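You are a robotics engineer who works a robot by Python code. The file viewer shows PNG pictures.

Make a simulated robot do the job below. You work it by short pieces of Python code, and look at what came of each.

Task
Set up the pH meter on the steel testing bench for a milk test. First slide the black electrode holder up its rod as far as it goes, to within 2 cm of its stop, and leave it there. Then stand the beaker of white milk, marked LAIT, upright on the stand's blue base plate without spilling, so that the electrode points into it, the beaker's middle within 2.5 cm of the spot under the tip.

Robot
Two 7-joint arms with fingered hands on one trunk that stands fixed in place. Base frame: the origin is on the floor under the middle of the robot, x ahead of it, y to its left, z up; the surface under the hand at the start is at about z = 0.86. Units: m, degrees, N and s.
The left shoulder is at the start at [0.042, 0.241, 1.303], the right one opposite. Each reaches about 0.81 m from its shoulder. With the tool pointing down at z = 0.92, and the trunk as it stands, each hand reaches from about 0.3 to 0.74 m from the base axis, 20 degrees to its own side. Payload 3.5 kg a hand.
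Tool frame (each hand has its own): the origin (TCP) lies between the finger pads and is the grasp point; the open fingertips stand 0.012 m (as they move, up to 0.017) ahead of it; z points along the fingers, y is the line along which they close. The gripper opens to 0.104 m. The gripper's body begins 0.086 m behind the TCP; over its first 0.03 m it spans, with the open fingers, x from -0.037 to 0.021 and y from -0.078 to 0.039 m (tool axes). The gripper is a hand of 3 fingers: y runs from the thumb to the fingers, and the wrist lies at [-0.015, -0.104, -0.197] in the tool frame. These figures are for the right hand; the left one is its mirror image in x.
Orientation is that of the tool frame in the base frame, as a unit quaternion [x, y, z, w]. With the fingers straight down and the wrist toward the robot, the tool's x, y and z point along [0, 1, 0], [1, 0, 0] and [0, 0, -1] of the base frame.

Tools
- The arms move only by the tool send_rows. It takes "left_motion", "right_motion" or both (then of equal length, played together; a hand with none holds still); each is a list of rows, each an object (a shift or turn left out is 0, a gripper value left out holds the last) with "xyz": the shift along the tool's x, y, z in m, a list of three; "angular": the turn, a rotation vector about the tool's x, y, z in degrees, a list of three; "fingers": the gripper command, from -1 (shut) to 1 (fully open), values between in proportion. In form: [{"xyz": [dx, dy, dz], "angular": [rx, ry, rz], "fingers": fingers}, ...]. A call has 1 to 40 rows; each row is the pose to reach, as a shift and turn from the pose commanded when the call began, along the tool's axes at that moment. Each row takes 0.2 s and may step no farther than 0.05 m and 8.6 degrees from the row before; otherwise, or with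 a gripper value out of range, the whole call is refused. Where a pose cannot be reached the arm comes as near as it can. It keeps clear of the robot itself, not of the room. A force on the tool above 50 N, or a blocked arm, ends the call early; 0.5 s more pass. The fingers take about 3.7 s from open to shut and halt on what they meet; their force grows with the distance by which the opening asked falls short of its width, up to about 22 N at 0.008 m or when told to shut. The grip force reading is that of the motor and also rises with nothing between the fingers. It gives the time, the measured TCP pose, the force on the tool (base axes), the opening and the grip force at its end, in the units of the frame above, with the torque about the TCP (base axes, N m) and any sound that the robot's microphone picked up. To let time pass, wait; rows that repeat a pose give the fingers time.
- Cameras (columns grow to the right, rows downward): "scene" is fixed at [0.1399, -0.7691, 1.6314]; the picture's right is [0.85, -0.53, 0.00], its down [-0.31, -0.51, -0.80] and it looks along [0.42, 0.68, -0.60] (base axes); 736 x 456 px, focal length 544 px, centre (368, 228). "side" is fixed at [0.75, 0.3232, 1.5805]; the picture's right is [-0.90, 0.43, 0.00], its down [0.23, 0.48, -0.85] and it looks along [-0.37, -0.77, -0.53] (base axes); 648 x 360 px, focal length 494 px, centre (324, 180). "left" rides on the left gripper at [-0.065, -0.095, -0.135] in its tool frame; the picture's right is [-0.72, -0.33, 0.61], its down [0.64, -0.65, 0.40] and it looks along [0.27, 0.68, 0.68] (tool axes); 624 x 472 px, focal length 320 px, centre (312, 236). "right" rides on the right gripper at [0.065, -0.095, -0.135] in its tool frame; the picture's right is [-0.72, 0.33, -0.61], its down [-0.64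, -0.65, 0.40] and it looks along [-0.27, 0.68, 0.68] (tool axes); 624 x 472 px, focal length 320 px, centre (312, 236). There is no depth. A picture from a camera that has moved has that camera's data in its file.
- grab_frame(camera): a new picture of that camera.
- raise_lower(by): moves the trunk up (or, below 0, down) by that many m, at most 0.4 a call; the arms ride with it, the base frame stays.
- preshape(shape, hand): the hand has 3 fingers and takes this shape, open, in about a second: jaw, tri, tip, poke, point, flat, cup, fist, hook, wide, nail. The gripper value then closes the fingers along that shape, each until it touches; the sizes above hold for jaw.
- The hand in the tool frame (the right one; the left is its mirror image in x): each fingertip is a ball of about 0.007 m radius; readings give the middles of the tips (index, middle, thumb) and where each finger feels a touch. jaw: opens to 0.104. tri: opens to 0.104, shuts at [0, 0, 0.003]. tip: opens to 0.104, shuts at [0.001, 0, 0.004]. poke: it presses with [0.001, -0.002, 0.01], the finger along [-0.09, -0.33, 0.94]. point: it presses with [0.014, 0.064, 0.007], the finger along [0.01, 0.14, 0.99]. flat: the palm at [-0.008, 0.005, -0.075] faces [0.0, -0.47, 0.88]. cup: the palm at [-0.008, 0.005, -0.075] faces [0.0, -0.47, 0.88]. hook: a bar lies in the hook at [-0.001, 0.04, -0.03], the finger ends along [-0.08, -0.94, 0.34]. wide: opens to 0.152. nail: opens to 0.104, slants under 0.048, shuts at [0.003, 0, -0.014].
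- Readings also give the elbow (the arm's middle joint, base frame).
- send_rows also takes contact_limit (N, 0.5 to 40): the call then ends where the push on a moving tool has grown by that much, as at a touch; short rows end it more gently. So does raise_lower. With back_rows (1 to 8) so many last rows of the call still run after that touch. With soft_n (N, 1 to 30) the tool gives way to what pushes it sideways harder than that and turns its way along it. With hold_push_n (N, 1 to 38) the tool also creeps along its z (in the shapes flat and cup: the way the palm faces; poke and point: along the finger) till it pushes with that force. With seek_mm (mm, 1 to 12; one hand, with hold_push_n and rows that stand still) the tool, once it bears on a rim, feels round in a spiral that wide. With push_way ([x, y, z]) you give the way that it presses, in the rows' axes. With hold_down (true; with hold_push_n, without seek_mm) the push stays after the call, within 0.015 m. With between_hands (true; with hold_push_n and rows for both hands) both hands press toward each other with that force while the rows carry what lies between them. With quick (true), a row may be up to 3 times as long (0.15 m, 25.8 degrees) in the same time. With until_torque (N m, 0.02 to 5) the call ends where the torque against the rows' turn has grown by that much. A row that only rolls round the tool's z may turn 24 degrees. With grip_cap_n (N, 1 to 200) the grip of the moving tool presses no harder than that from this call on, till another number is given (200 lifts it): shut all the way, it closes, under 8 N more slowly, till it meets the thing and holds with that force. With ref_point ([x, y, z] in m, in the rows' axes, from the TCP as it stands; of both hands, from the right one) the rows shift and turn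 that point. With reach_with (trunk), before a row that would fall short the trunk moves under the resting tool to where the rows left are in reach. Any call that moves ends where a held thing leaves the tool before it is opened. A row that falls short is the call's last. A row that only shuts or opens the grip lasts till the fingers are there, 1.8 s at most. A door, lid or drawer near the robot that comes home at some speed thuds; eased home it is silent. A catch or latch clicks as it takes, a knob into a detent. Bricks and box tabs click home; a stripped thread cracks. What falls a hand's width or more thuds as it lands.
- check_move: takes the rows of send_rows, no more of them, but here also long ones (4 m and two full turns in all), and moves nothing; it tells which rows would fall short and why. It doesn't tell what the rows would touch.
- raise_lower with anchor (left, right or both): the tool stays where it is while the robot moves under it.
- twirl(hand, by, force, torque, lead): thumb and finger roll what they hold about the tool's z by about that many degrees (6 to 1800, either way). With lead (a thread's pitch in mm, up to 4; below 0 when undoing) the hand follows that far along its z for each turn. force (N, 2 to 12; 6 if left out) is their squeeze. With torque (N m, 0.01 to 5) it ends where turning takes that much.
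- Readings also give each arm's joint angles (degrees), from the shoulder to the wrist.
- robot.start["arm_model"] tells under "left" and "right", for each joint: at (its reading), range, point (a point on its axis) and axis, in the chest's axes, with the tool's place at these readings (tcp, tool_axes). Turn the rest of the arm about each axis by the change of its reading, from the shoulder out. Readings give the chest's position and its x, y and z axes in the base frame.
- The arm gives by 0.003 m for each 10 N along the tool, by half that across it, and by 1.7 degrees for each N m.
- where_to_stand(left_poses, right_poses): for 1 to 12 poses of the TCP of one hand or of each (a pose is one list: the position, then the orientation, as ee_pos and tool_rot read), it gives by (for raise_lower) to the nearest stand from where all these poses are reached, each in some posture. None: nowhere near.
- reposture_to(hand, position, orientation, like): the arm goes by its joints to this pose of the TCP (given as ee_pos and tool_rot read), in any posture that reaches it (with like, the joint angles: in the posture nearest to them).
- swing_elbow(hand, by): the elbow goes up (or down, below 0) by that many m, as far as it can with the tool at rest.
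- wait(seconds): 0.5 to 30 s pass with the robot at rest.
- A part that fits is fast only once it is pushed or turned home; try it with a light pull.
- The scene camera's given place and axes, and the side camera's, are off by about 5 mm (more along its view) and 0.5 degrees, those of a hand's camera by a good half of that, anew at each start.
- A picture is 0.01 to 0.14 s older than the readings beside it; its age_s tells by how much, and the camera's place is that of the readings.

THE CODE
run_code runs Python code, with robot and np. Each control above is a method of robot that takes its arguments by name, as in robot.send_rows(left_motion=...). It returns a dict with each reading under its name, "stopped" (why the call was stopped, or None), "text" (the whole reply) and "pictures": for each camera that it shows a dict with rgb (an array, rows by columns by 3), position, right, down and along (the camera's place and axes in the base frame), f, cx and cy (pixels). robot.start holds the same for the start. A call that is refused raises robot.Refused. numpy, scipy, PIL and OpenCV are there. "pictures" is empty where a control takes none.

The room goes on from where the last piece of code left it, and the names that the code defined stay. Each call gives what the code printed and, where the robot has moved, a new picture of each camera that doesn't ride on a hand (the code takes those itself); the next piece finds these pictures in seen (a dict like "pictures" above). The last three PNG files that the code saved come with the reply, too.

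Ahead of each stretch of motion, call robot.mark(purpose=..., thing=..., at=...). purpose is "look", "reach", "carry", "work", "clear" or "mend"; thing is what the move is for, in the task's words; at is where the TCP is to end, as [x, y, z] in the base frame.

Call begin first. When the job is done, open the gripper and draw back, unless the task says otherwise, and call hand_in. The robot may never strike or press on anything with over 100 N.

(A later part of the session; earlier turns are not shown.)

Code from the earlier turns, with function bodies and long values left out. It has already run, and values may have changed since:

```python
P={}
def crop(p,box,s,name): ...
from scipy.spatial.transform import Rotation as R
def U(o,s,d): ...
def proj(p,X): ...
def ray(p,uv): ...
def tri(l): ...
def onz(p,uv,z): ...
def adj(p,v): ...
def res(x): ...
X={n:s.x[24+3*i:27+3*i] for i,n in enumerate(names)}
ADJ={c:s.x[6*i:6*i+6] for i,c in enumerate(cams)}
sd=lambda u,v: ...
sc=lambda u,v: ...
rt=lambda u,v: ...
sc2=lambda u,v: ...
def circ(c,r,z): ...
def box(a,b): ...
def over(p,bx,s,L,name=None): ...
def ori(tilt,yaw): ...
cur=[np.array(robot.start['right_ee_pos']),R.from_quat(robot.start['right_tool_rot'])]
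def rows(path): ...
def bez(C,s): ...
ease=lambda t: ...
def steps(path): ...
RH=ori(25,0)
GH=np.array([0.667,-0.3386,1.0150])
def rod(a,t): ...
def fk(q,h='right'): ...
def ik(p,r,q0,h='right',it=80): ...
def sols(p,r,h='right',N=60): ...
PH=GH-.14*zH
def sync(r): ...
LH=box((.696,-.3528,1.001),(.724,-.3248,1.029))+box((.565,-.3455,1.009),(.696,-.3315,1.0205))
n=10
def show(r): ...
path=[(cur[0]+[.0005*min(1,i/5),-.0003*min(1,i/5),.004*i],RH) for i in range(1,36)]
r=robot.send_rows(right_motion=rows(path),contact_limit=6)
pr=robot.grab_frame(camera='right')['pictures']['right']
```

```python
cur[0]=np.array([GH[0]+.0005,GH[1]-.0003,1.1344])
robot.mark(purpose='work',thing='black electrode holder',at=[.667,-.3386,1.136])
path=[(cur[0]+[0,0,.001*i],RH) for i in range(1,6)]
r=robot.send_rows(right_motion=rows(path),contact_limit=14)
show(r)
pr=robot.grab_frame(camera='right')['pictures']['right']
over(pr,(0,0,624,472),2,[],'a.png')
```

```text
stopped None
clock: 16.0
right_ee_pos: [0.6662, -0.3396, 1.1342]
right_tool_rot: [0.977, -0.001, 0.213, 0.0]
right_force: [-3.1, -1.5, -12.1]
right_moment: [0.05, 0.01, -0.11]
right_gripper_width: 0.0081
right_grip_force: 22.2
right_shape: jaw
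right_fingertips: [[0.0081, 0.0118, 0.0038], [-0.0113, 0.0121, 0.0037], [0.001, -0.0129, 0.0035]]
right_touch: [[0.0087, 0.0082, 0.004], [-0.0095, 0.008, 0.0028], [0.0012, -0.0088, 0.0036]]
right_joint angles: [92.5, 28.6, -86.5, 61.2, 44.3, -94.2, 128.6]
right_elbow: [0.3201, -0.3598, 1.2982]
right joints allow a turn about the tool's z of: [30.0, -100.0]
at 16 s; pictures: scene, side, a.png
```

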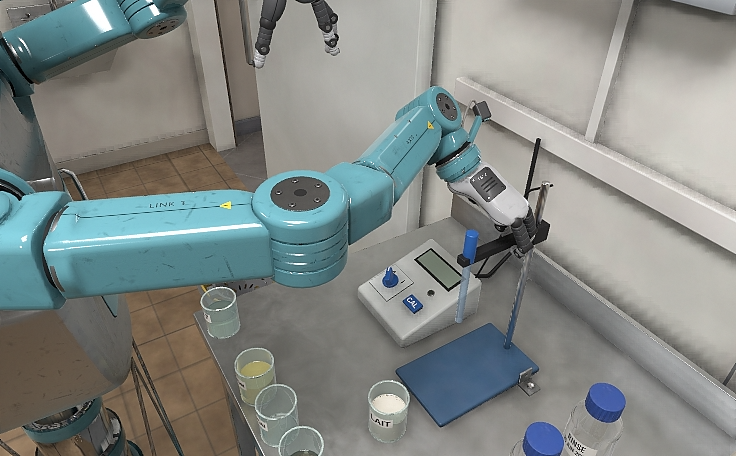

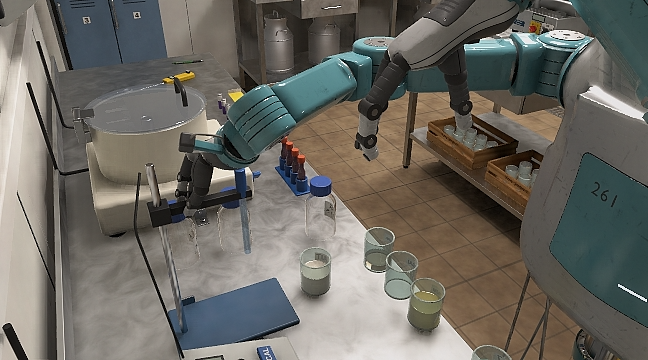

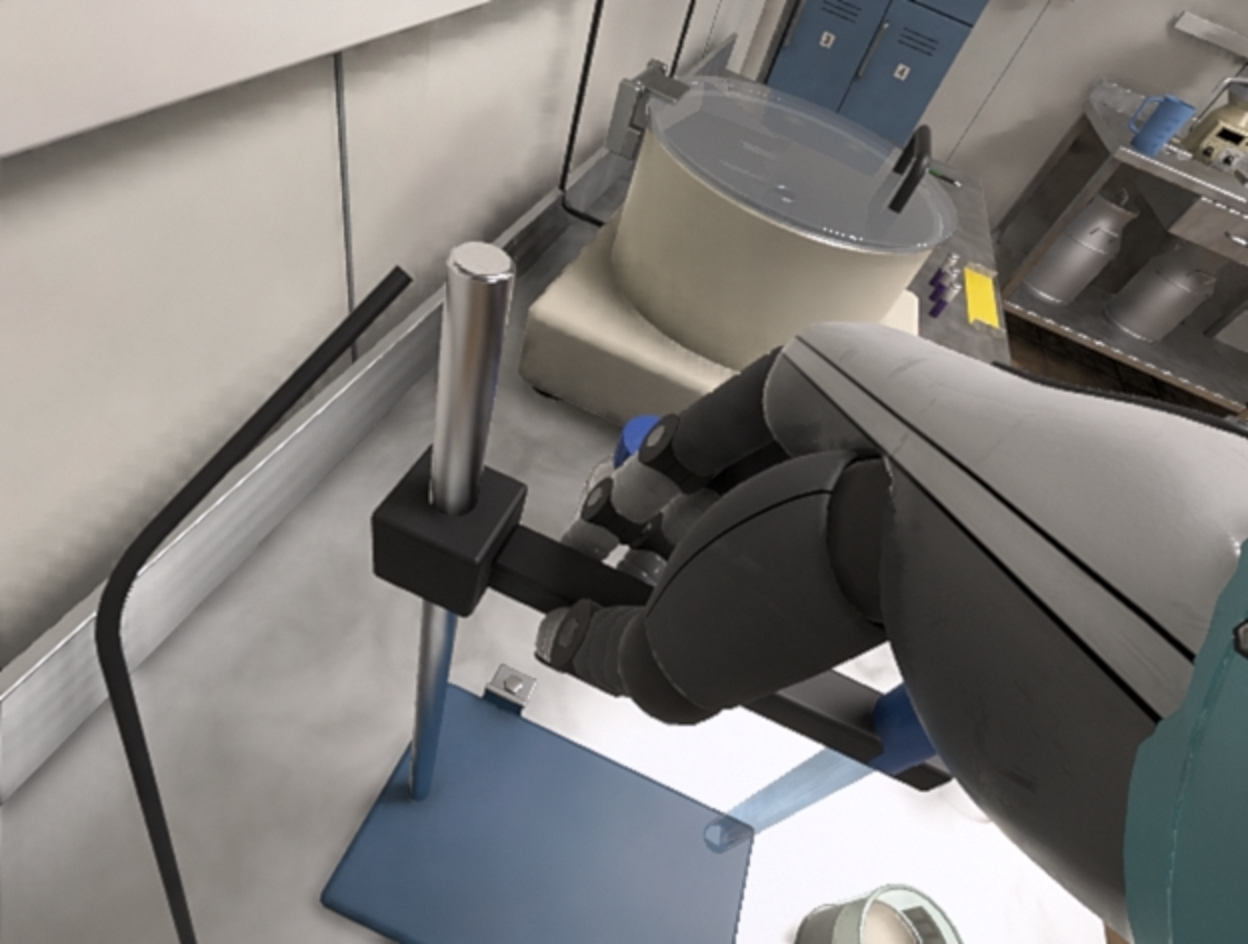

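```python
cur[0]=cur[0]+[0,0,.005]
qn=np.array(r['right_joint angles'])
BK=np.array([.440,-.353,.910])
def plan(tilt,yaw):
    RB=ori(tilt,yaw);GB=BK-RB.apply([-.001,0,.003]);PB=GB+R.from_euler('z',yaw,degrees=True).apply([-.022,0,.06])
    S=cur[0]-[0,0,.004]
    rel=[(S,RH,-.2)]
    M=np.array([.545,-.340,1.19])
    n=7;a=[(bez([S,S+[-.025,0,.045],M+[.055,0,.012],M],(i/n)**1.4),ori(25+5*i/n,0),-.2+.8*i/n) for i in range(1,n+1)]
    n=12;b=[(bez([M,M+[-.09,0,-.02],PB+[-.005,0,.10],PB],np.sin(np.pi/2*i/n)),ori(30+(tilt-30)*min(1,i/9),yaw*min(1,i/9)),min(1,.6+.1*i)) for i in range(1,n+1)]
    return RB,GB,PB,rel+a,b
for tilt,yaw in[(45,0),(45,-10),(45,10)]:
    RB,GB,PB,a,b=plan(tilt,yaw);D=np.array([.5783,-.338,.92])-BK
    pp=a+b+[(GB,RB),(GB+[0,0,.025],RB),(GB+D+[0,0,.012],RB),(GB+D,RB),(GB+D+[-.1,0,.08],RB)]
    print(tilt,yaw,steps(a+b),robot.check_move(right_motion=rows(pp))['text'])
    q=qn
    for i,e in enumerate(pp):
        q,er=ik(e[0],e[1],q)
        if i%4==3 or i>19:print('   ',i,np.round(e[0],3),q.round(0),fk(q)[2][3].round(3),fk(q)[2][5].round(3))
```

```text
45 0 (np.float64(0.03485330226738808), np.float64(1.666666666666672)) every row is in reach
right fingertips at the last pose, as now bent (base frame): [[0.485, -0.35, 1.006], [0.472, -0.35, 0.992], [0.48, -0.325, 1.002]]
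    3 [ 0.64  -0.339  1.17 ] [  95.   35.  -85.   75.   45. -100.  133.] [ 0.306 -0.391  1.311] [ 0.536 -0.235  1.338]
    7 [ 0.545 -0.34   1.19 ] [  95.   50.  -83.  106.   48. -112.  145.] [ 0.26  -0.451  1.313] [ 0.433 -0.236  1.353]
    11 [ 0.445 -0.346  1.111] [  84.   63.  -89.  135.   37. -113.  166.] [ 0.201 -0.497  1.276] [ 0.315 -0.242  1.261]
    15 [ 0.417 -0.352  1.013] [  51.   64.  -81.  135.    8. -108.  172.] [ 0.161 -0.5    1.201] [ 0.271 -0.248  1.146]
    19 [ 0.417 -0.353  0.973] [  39.   61.  -75.  129.   -2. -104.  172.] [ 0.146 -0.492  1.169] [ 0.267 -0.249  1.102]
    20 [ 0.439 -0.353  0.913] [ 32.  55. -72. 116.  -7. -96. 172.] [ 0.146 -0.47   1.135] [ 0.289 -0.249  1.042]
    21 [ 0.439 -0.353  0.938] [ 34.  57. -71. 120.  -5. -99. 170.] [ 0.146 -0.477  1.144] [ 0.289 -0.249  1.067]
    22 [ 0.577 -0.338  0.935] [ 47.  40. -68.  90.  -0. -87. 159.] [ 0.222 -0.412  1.129] [ 0.427 -0.234  1.064]
    23 [ 0.577 -0.338  0.923] [ 46.  39. -68.  88.  -1. -85. 160.] [ 0.221 -0.409  1.125] [ 0.427 -0.234  1.052]
    24 [ 0.477 -0.338  1.003] [  42.   54.  -66.  122.    2. -105.  161.] [ 0.176 -0.468  1.155] [ 0.327 -0.234  1.132]
45 -10 (np.float64(0.0348348673278823), np.float64(2.0030623115102033)) right hand would fall short: row 13, 14, 15, 16, 17, 18, 19 (row 13: joint 6, 7 at its end (1 is at the shoulder); short by 0.026 m and 2.0 degrees; another posture of the arm reaches the last pose; with reach_with the robot looks for a place from which the rows are in reach)
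right fingertips at the last pose, as now bent (base frame): [[0.483, -0.351, 1.006], [0.47, -0.349, 0.992], [0.482, -0.325, 1.002]]
    3 [ 0.64  -0.339  1.17 ] [  95.   35.  -85.   75.   45. -100.  133.] [ 0.306 -0.391  1.311] [ 0.536 -0.235  1.338]
    7 [ 0.545 -0.34   1.19 ] [  95.   50.  -83.  106.   48. -112.  145.] [ 0.26  -0.451  1.313] [ 0.433 -0.236  1.353]
    11 [ 0.445 -0.344  1.111] [  89.   60.  -95.  133.   41. -115.  172.] [ 0.217 -0.488  1.288] [ 0.324 -0.23   1.261]
    15 [ 0.418 -0.348  1.013] [  45.   57.  -72.  131.    8. -115.  172.] [ 0.175 -0.477  1.168] [ 0.289 -0.223  1.146]
    19 [ 0.417 -0.349  0.973] [  35.   53.  -67.  126.   -2. -115.  172.] [ 0.157 -0.466  1.136] [ 0.287 -0.22   1.102]
    20 [ 0.439 -0.353  0.913] [  30.   48.  -65.  112.   -7. -105.  172.] [ 0.152 -0.446  1.109] [ 0.309 -0.224  1.042]
    21 [ 0.439 -0.353  0.938] [  31.   49.  -64.  116.   -5. -108.  170.] [ 0.154 -0.452  1.117] [ 0.309 -0.224  1.067]
    22 [ 0.577 -0.338  0.935] [ 46.  33. -63.  84.  -3. -95. 160.] [ 0.233 -0.381  1.114] [ 0.447 -0.209  1.064]
    23 [ 0.577 -0.338  0.923] [ 45.  32. -63.  82.  -3. -93. 161.] [ 0.232 -0.378  1.11 ] [ 0.447 -0.209  1.052]
    24 [ 0.477 -0.338  1.003] [  40.   46.  -60.  118.   -0. -115.  161.] [ 0.189 -0.44   1.128] [ 0.347 -0.209  1.132]
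45 10 (np.float64(0.03484147465690834), np.float64(2.0030623115102033)) every row is in reach
right fingertips at the last pose, as now bent (base frame): [[0.487, -0.349, 1.006], [0.474, -0.351, 0.992], [0.477, -0.325, 1.002]]
    3 [ 0.64  -0.339  1.17 ] [  95.   35.  -85.   75.   45. -100.  133.] [ 0.306 -0.391  1.311] [ 0.536 -0.235  1.338]
    7 [ 0.545 -0.34   1.19 ] [  95.   50.  -83.  106.   48. -112.  145.] [ 0.26  -0.451  1.313] [ 0.433 -0.236  1.353]
    11 [ 0.445 -0.349  1.111] [  83.   67.  -89.  137.   35. -109.  161.] [ 0.186 -0.506  1.278] [ 0.308 -0.255  1.261]
    15 [ 0.418 -0.356  1.013] [ 63.  71. -97. 137.   6. -96. 172.] [ 0.148 -0.517  1.238] [ 0.257 -0.276  1.146]
    19 [ 0.417 -0.357  0.973] [ 45.  69. -85. 131.  -4. -92. 172.] [ 0.134 -0.512  1.205] [ 0.251 -0.28   1.102]
    20 [ 0.439 -0.353  0.913] [ 36.  61. -80. 118.  -9. -85. 172.] [ 0.139 -0.491  1.163] [ 0.273 -0.276  1.042]
    21 [ 0.439 -0.353  0.938] [ 38.  63. -78. 122.  -7. -88. 170.] [ 0.138 -0.497  1.174] [ 0.273 -0.276  1.067]
    22 [ 0.577 -0.338  0.935] [ 50.  46. -74.  94.   2. -77. 158.] [ 0.213 -0.439  1.15 ] [ 0.411 -0.261  1.064]
    23 [ 0.577 -0.338  0.923] [ 49.  45. -75.  92.   0. -75. 159.] [ 0.212 -0.435  1.145] [ 0.411 -0.261  1.052]
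    24 [ 0.477 -0.338  1.003] [ 46.  62. -73. 125.   3. -93. 161.] [ 0.163 -0.493  1.186] [ 0.311 -0.261  1.132]
at 16 s; pictures: scene, side
```

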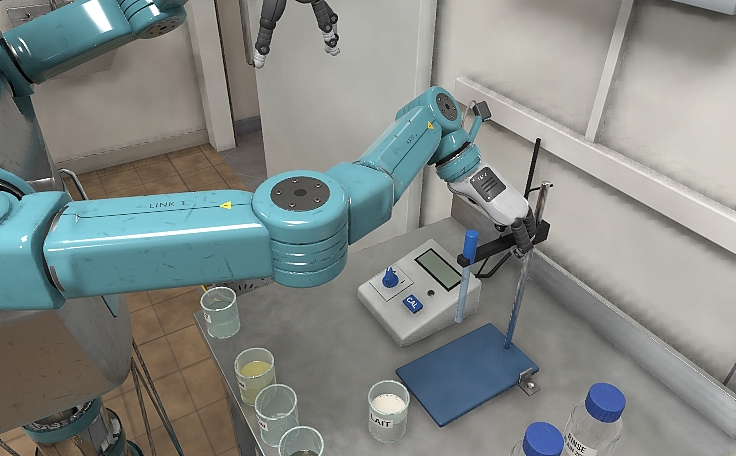

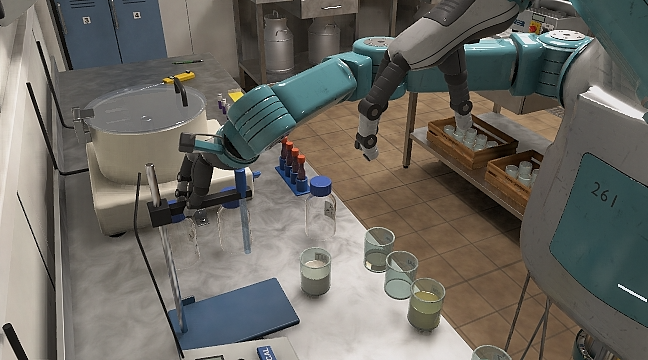

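```python
RB,GB,PB,a,b=plan(45,15)
chk=robot.check_move(right_motion=rows(a+b+[(GB,RB)]))['text'];print(chk)
assert 'every row' in chk
robot.mark(purpose='clear',thing='black electrode holder',at=a[0][0].tolist())
r=robot.send_rows(right_motion=rows(a[:1]));show(r);cur[0]=a[0][0].copy()
assert r['stopped'] is None and r['right_gripper_width']>.03
robot.mark(purpose='reach',thing='beaker of white milk, marked LAIT',at=GB.tolist())
r=robot.send_rows(right_motion=rows(a[1:]+b));show(r);cur[0]=PB.copy();cur[1]=RB
pr=robot.grab_frame(camera='right')['pictures']['right']
LB=[circ(BK,.032,.9335),circ(BK,.031,.86)]
over(pr,(0,0,624,472),2,LB,'a.png')
LH2=[l+[0,0,.12] for l in LH]
ps=adj(robot.grab_frame(camera='scene')['pictures']['scene'],ADJ['scene']);over(ps,(400,170,600,370),5,LH2,'b.png')
```

```text
every row is in reach
right fingertips at the last pose, as now bent (base frame): [[0.45, -0.363, 0.916], [0.437, -0.366, 0.902], [0.438, -0.34, 0.912]]
stopped None
clock: 16.7
right_ee_pos: [0.6689, -0.3393, 1.1359]
right_tool_rot: [0.976, -0.001, 0.218, 0.0]
right_force: [-1.3, -0.3, -0.6]
right_moment: [0.0, -0.01, -0.01]
right_gripper_width: 0.0118
right_grip_force: 0.1
right_shape: jaw
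right_fingertips: [[0.0085, 0.015, 0.0054], [-0.0116, 0.015, 0.005], [0.0012, -0.0159, 0.0035]]
right_touch: [[0.0081, 0.0085, 0.0048], [-0.0095, 0.0071, 0.0048], -]
right_joint angles: [92.4, 28.7, -86.4, 61.3, 43.9, -93.9, 128.8]
right_elbow: [0.3201, -0.3598, 1.2982]
right joints allow a turn about the tool's z of: [30.0, -100.0]
Traceback (most recent call last):
  File "code14", line 7, in <module>
    assert r['stopped'] is None and r['right_gripper_width']>.03
           ^^^^^^^^^^^^^^^^^^^^^^^^^^^^^^^^^^^^^^^^^^^^^^^^^^^^^
AssertionError
at 17 s; pictures: scene, side
```

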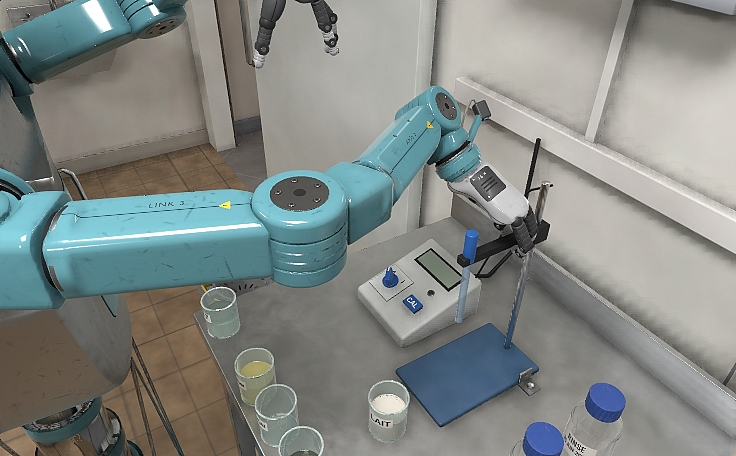

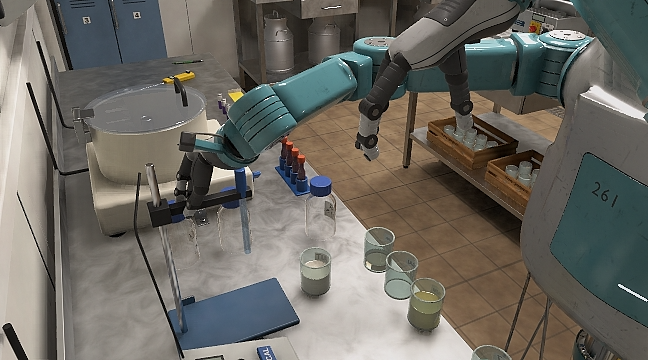

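```python
g=robot.grab_frame(camera='right');print(g['text'])
over(g['pictures']['right'],(0,0,624,472),2,[],'a.png')
```

```text
taken
at 17 s; pictures: a.png
```

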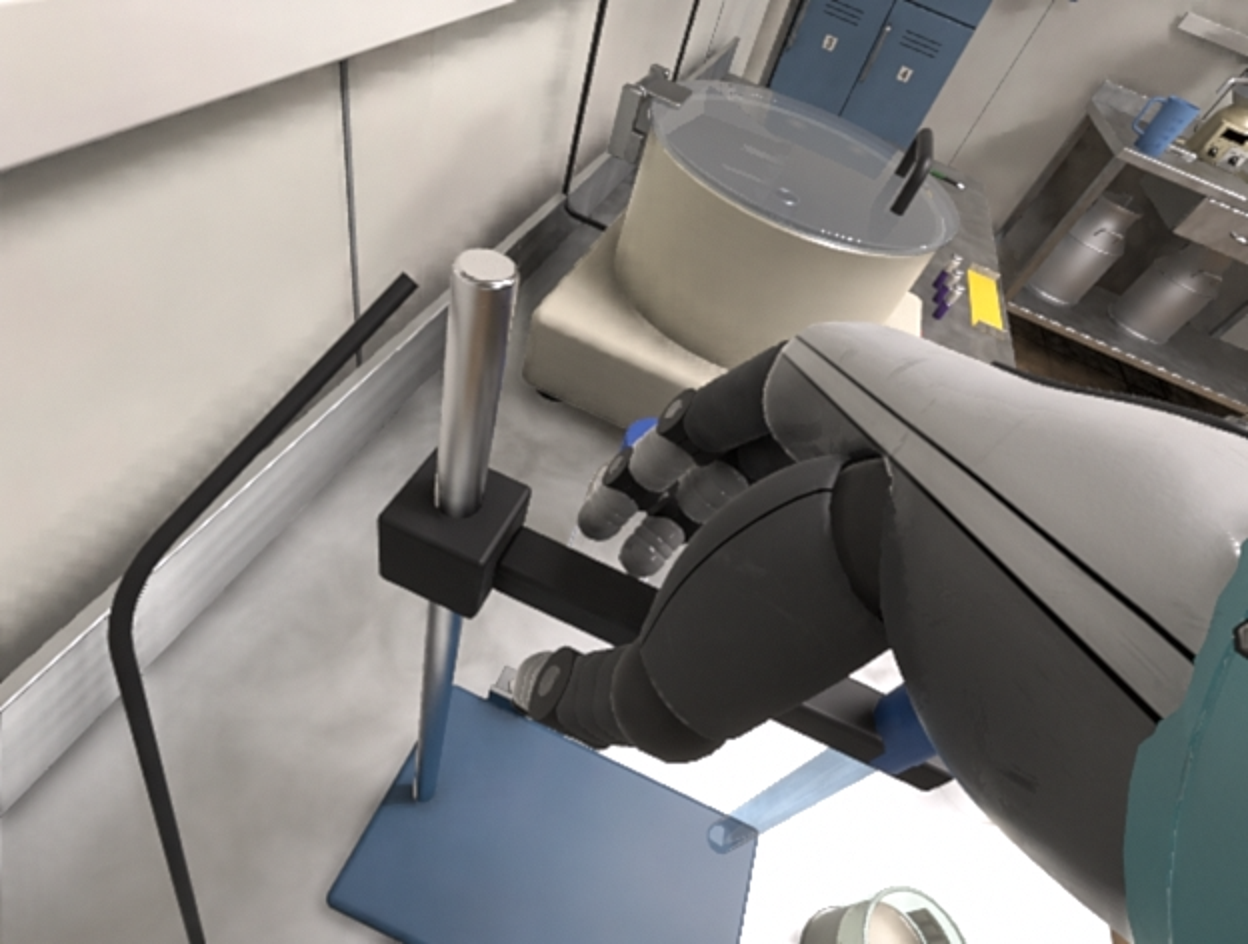

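```python
robot.mark(purpose='reach',thing='beaker of white milk, marked LAIT',at=GB.tolist())
pp=[(e[0],e[1],1.0) for e in a[1:]+b]
r=robot.send_rows(right_motion=rows(pp));show(r);cur[0]=PB.copy();cur[1]=RB
pr=robot.grab_frame(camera='right')['pictures']['right']
LB=[circ(BK,.032,.9335),circ(BK,.031,.86)]
over(pr,(0,0,624,472),2,LB,'a.png')
LH2=[l+[0,0,.12] for l in LH]
ps=adj(robot.grab_frame(camera='scene')['pictures']['scene'],ADJ['scene']);over(ps,(400,170,600,370),5,LH2,'b.png')
print(PB,GB)
```

```text
stopped None
clock: 21.4
right_ee_pos: [0.4185, -0.3589, 0.9734]
right_tool_rot: [0.915, 0.121, 0.381, -0.048]
right_force: [0.7, 0.3, 0.1]
right_moment: [0.01, 0.01, -0.03]
right_gripper_width: 0.1028
right_grip_force: 0.0
right_shape: jaw
right_fingertips: [[0.0057, 0.0575, 0.0033], [-0.0116, 0.0577, 0.0033], [-0.0004, -0.0592, 0.0027]]
right_joint angles: [52.8, 72.6, -94.5, 131.4, -5.3, -85.0, 172.7]
right_elbow: [0.1308, -0.5217, 1.2262]
right joints allow a turn about the tool's z of: [80.0, -140.0]
[ 0.41738361 -0.35906004  0.97282843] [ 0.43863397 -0.35336603  0.91282843]
at 21 s; pictures: scene, side, a.png, b.png
```

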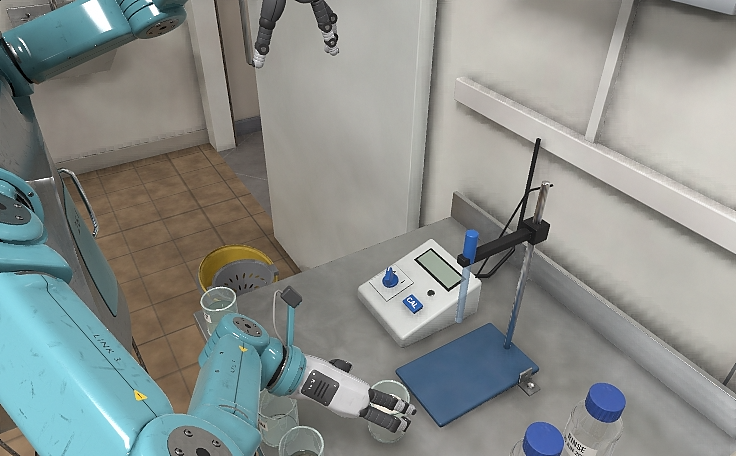

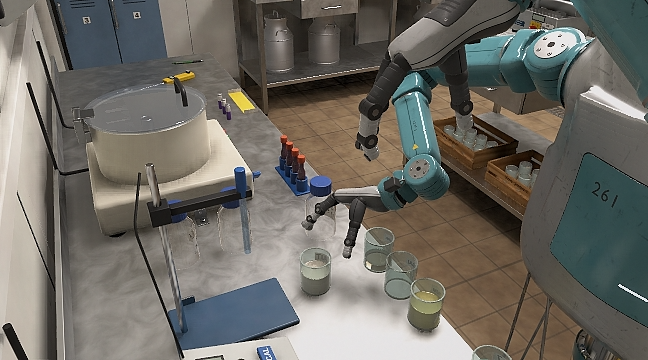

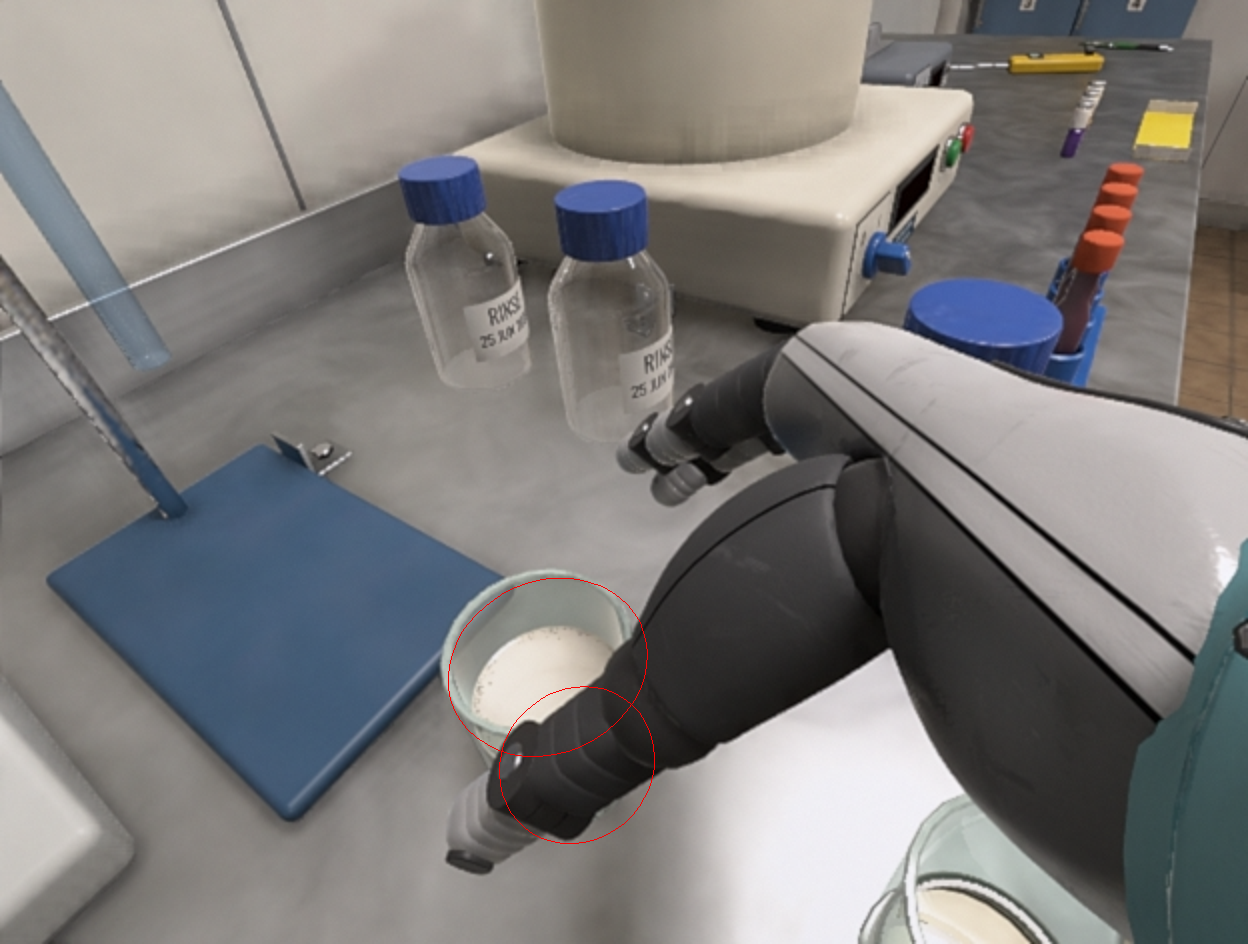

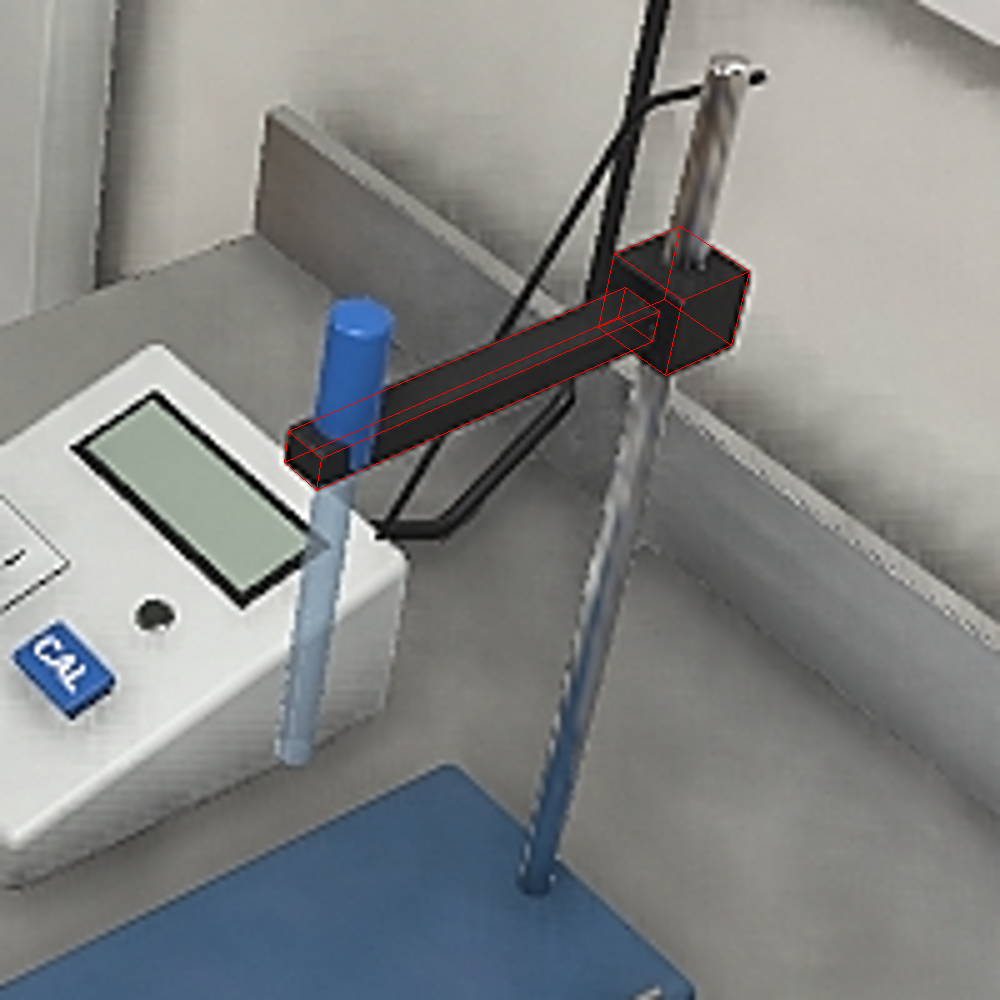

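```python
def camR(p): return np.c_[p['right'],p['down'],p['along']]
def adjh(p):
    T=camR(p)@camR(P['right']).T
    return adj(p,np.r_[T@ADJ['right'][:3],T@ADJ['right'][3:]])
LP=[np.array([X[k] for k in('FL','FR','BR','BL','FL')]),circ(X['tip'],.006,1.010),circ(X['tip'],.025,.87)]
over(adjh(pr),(0,140,400,472),3,LB+LP,'a.png')
crop(robot.grab_frame(camera='side')['pictures']['side'],(270,140,480,340),5,'b.png')
```

```text
at 21 s; pictures: a.png, b.png
```

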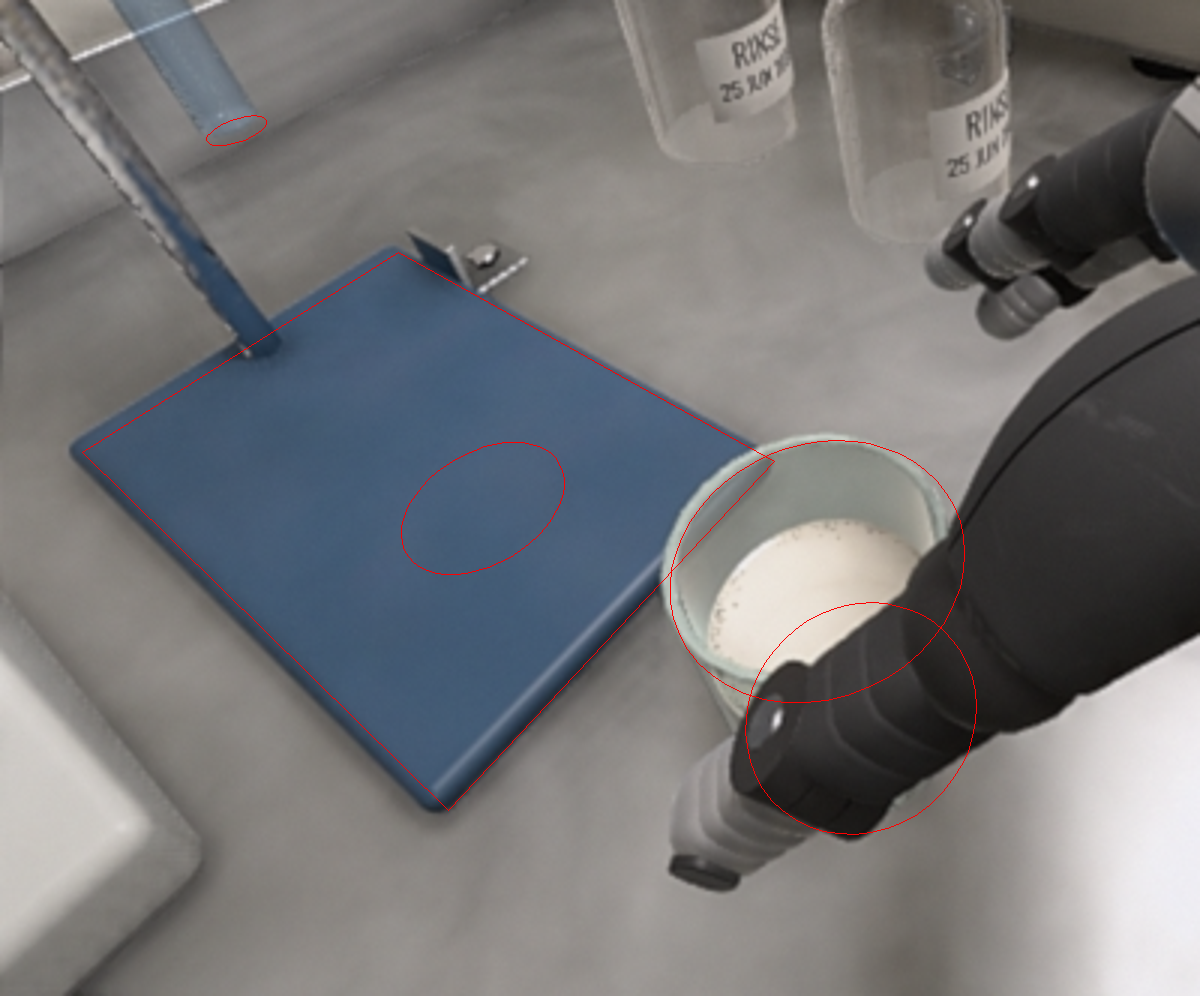

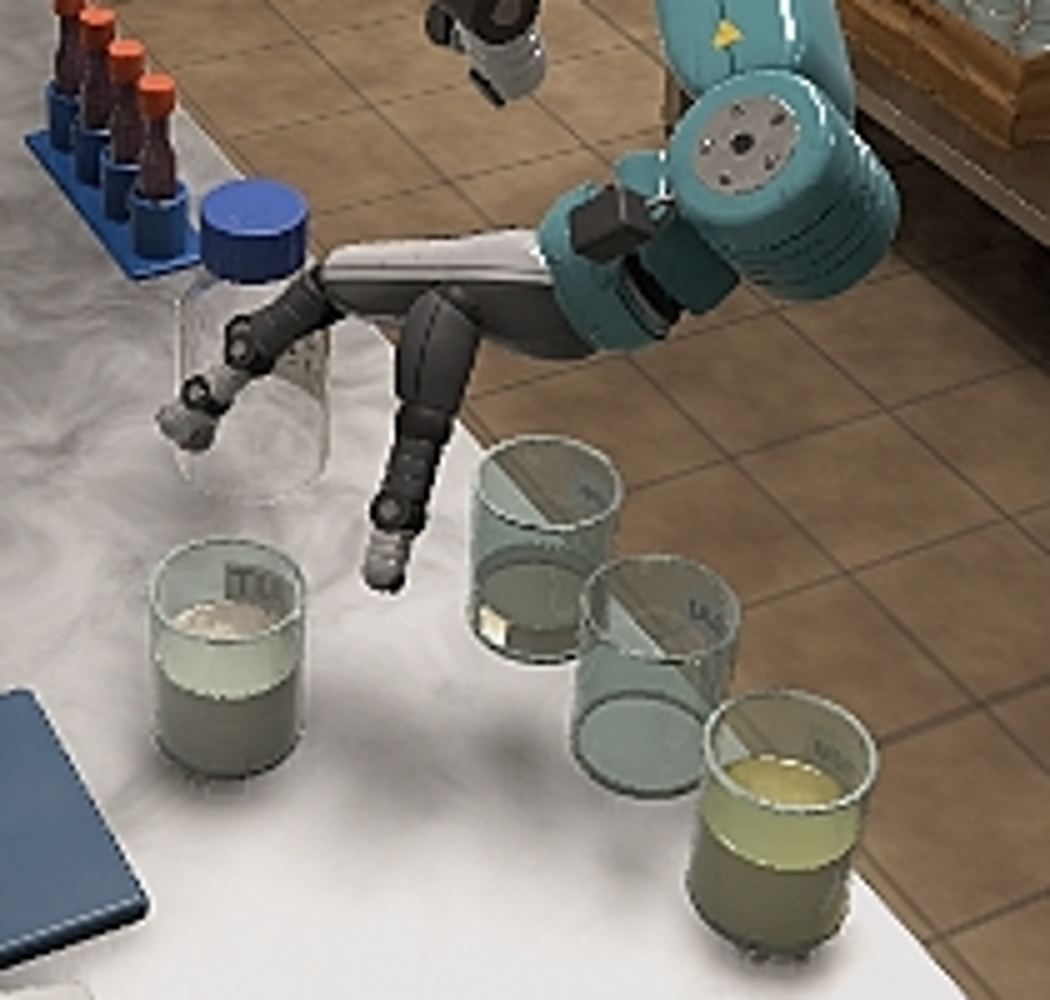

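```python
GB=GB+[.001,0,0];BK=BK+[.001,0,0]
n=6
pp=[(PB+(GB-PB)*ease(i/n),RB,1 if i<4 else .7) for i in range(1,n+1)]+[(GB,RB,-1)]
r=robot.send_rows(right_motion=rows(pp),grip_cap_n=12);show(r);cur[0]=GB.copy()
pr=robot.grab_frame(camera='right')['pictures']['right'];pg=pr
LB=[circ(BK,.032,.9335),circ(BK,.031,.86)]
over(adjh(pr),(0,0,624,472),2,LB,'a.png')
over(adj(robot.grab_frame(camera='side')['pictures']['side'],ADJ['side']),(260,180,420,320),7,LB,'b.png')
over(adj(robot.grab_frame(camera='scene')['pictures']['scene'],ADJ['scene']),(300,346,450,456),7,LB,'c.png');
```

```text
stopped None
clock: 25.2
right_ee_pos: [0.441, -0.3542, 0.9147]
right_tool_rot: [0.915, 0.12, 0.381, -0.047]
right_force: [0.2, 0.5, 0.5]
right_moment: [-0.04, -0.02, 0.02]
right_gripper_width: 0.0651
right_grip_force: 12.2
right_shape: jaw
right_fingertips: [[0.0053, 0.0424, 0.0062], [-0.0116, 0.0343, 0.0038], [0.0006, -0.0333, 0.0034]]
right_touch: [[0.0083, 0.0296, -0.022], [-0.011, 0.0304, 0.0038], [0.0, -0.0281, 0.0035]]
right_joint angles: [40.5, 64.0, -85.3, 117.9, -10.3, -80.0, 172.7]
right_elbow: [0.1384, -0.5007, 1.1781]
right joints allow a turn about the tool's z of: [110.0, -180.0]
at 25 s; pictures: scene, side, a.png, b.png, c.png
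```

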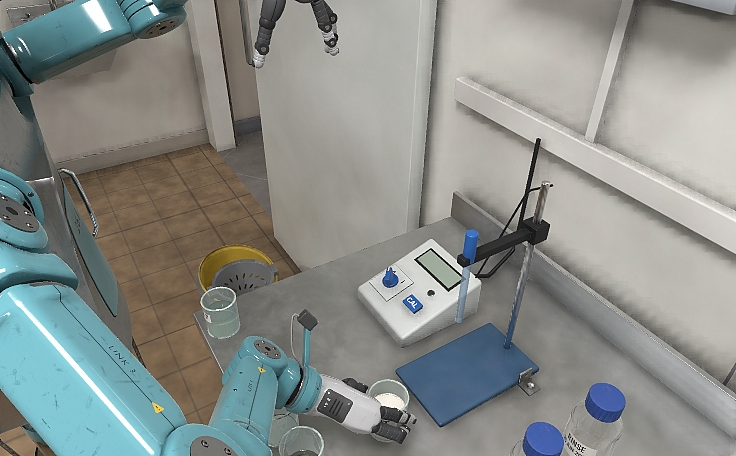

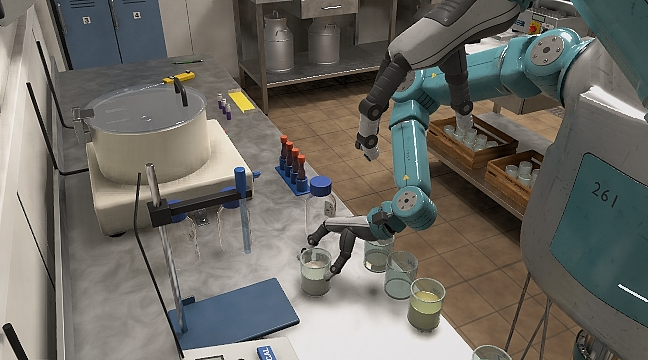

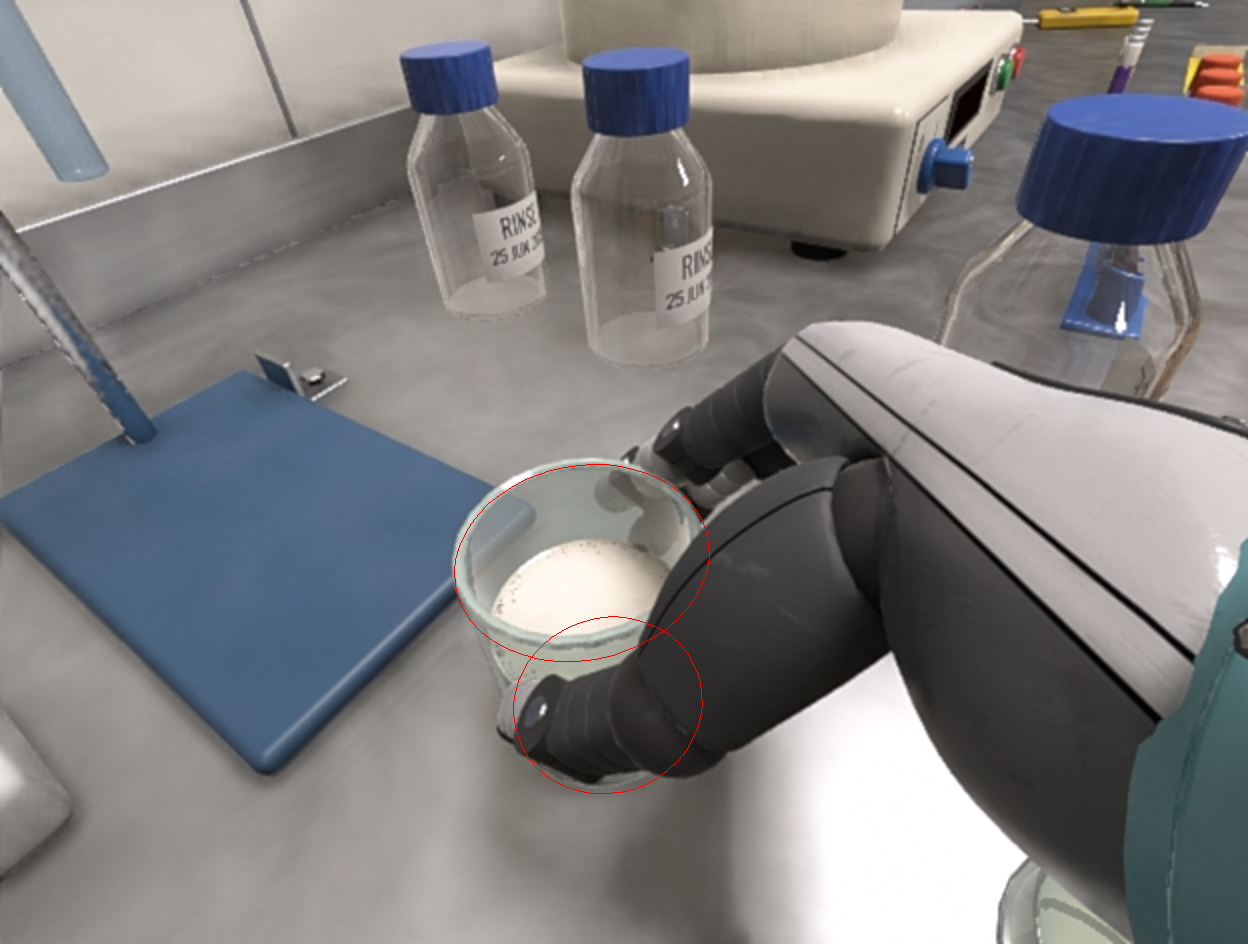

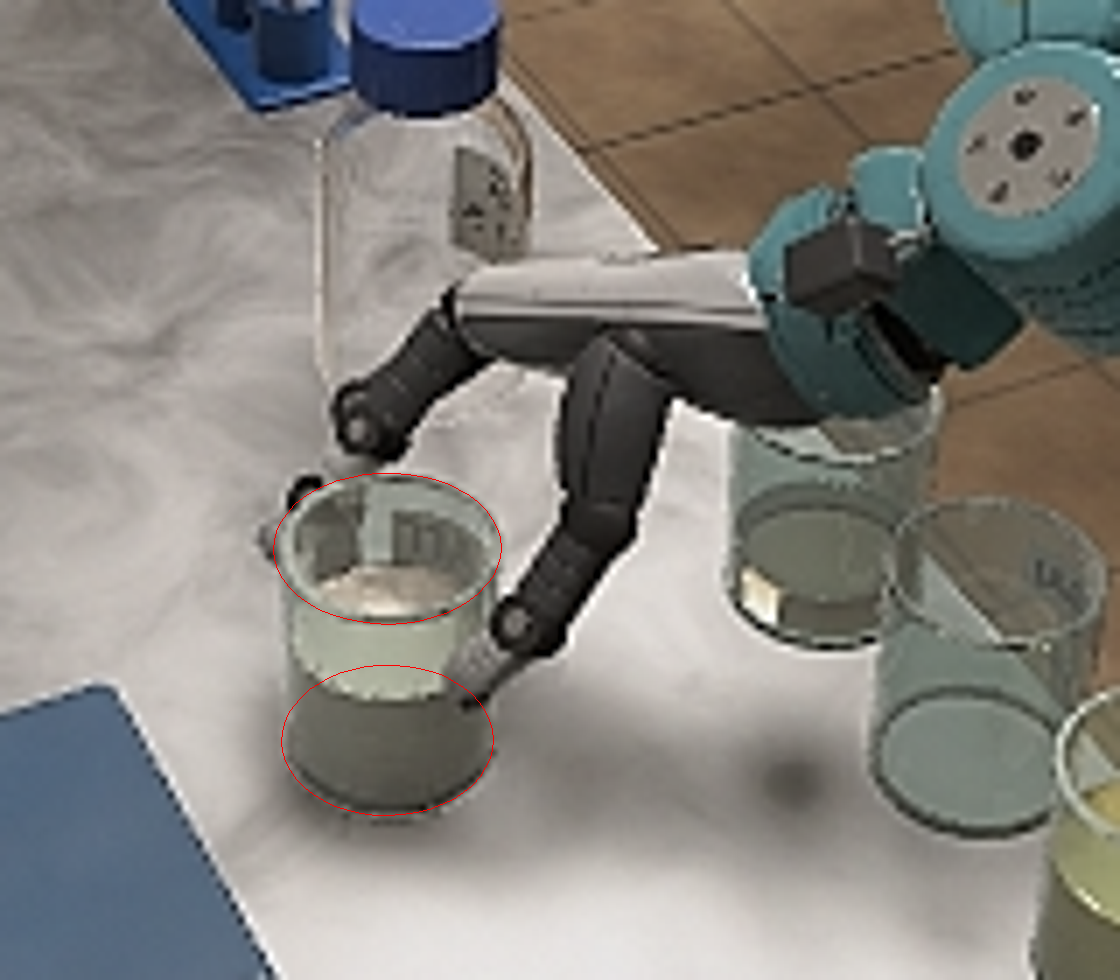

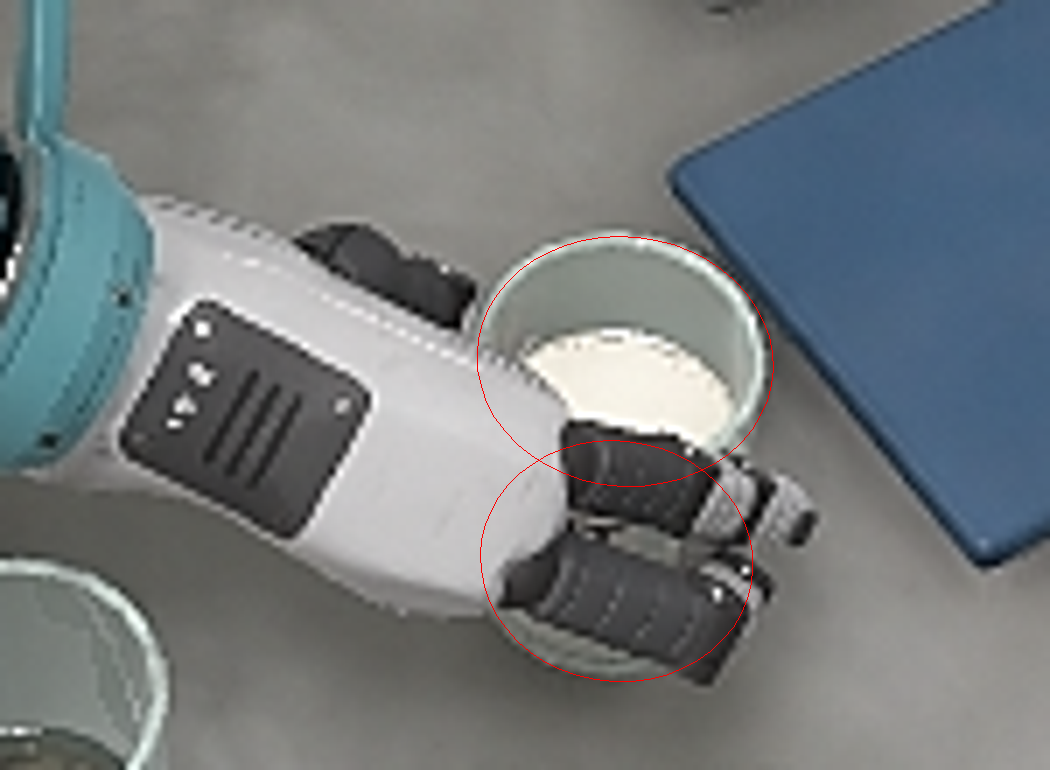

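```python
TG=np.array([X['tip'][0],-.3379]);D=np.r_[TG-np.array([.4405,-.3528]),.010]
robot.mark(purpose='carry',thing='beaker of white milk, marked LAIT',at=(GB+D).tolist())
n=5;LF=np.array([.006,.0007,.026])
pp=[(GB+LF*[ease(i/n)**2,ease(i/n)**2,ease(i/n)],RB) for i in range(1,n+1)]
r=robot.send_rows(right_motion=rows(pp));show(r);cur[0]=GB+LF
def look(off,sb=(260,180,420,320),cb=(320,336,470,456)):
    L=[l+off for l in LB]
    over(adjh(robot.grab_frame(camera='right')['pictures']['right']),(0,0,624,472),2,L,'a.png')
    over(adj(robot.grab_frame(camera='side')['pictures']['side'],ADJ['side']),sb,7,L,'b.png')
    over(adj(robot.grab_frame(camera='scene')['pictures']['scene'],ADJ['scene']),cb,7,L,'c.png')
look(LF)
```

```text
stopped None
clock: 26.7
right_ee_pos: [0.445, -0.3535, 0.9396]
right_tool_rot: [0.916, 0.12, 0.381, -0.048]
right_force: [-0.5, -0.7, -1.8]
right_moment: [0.01, 0.03, -0.03]
right_gripper_width: 0.0647
right_grip_force: 11.9
right_shape: jaw
right_fingertips: [[0.0053, 0.0424, 0.0062], [-0.0116, 0.0343, 0.0038], [-0.0008, -0.0339, 0.0025]]
right_touch: [[0.0075, 0.0296, -0.0203], [-0.011, 0.029, 0.0042], [0.0, -0.0294, 0.0032]]
right_joint angles: [35.6, 65.4, -75.4, 121.7, -8.1, -81.1, 166.6]
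right_elbow: [0.128, -0.5004, 1.1777]
right joints allow a turn about the tool's z of: [100.0, -160.0]
at 27 s; pictures: scene, side, a.png, b.png, c.png
```

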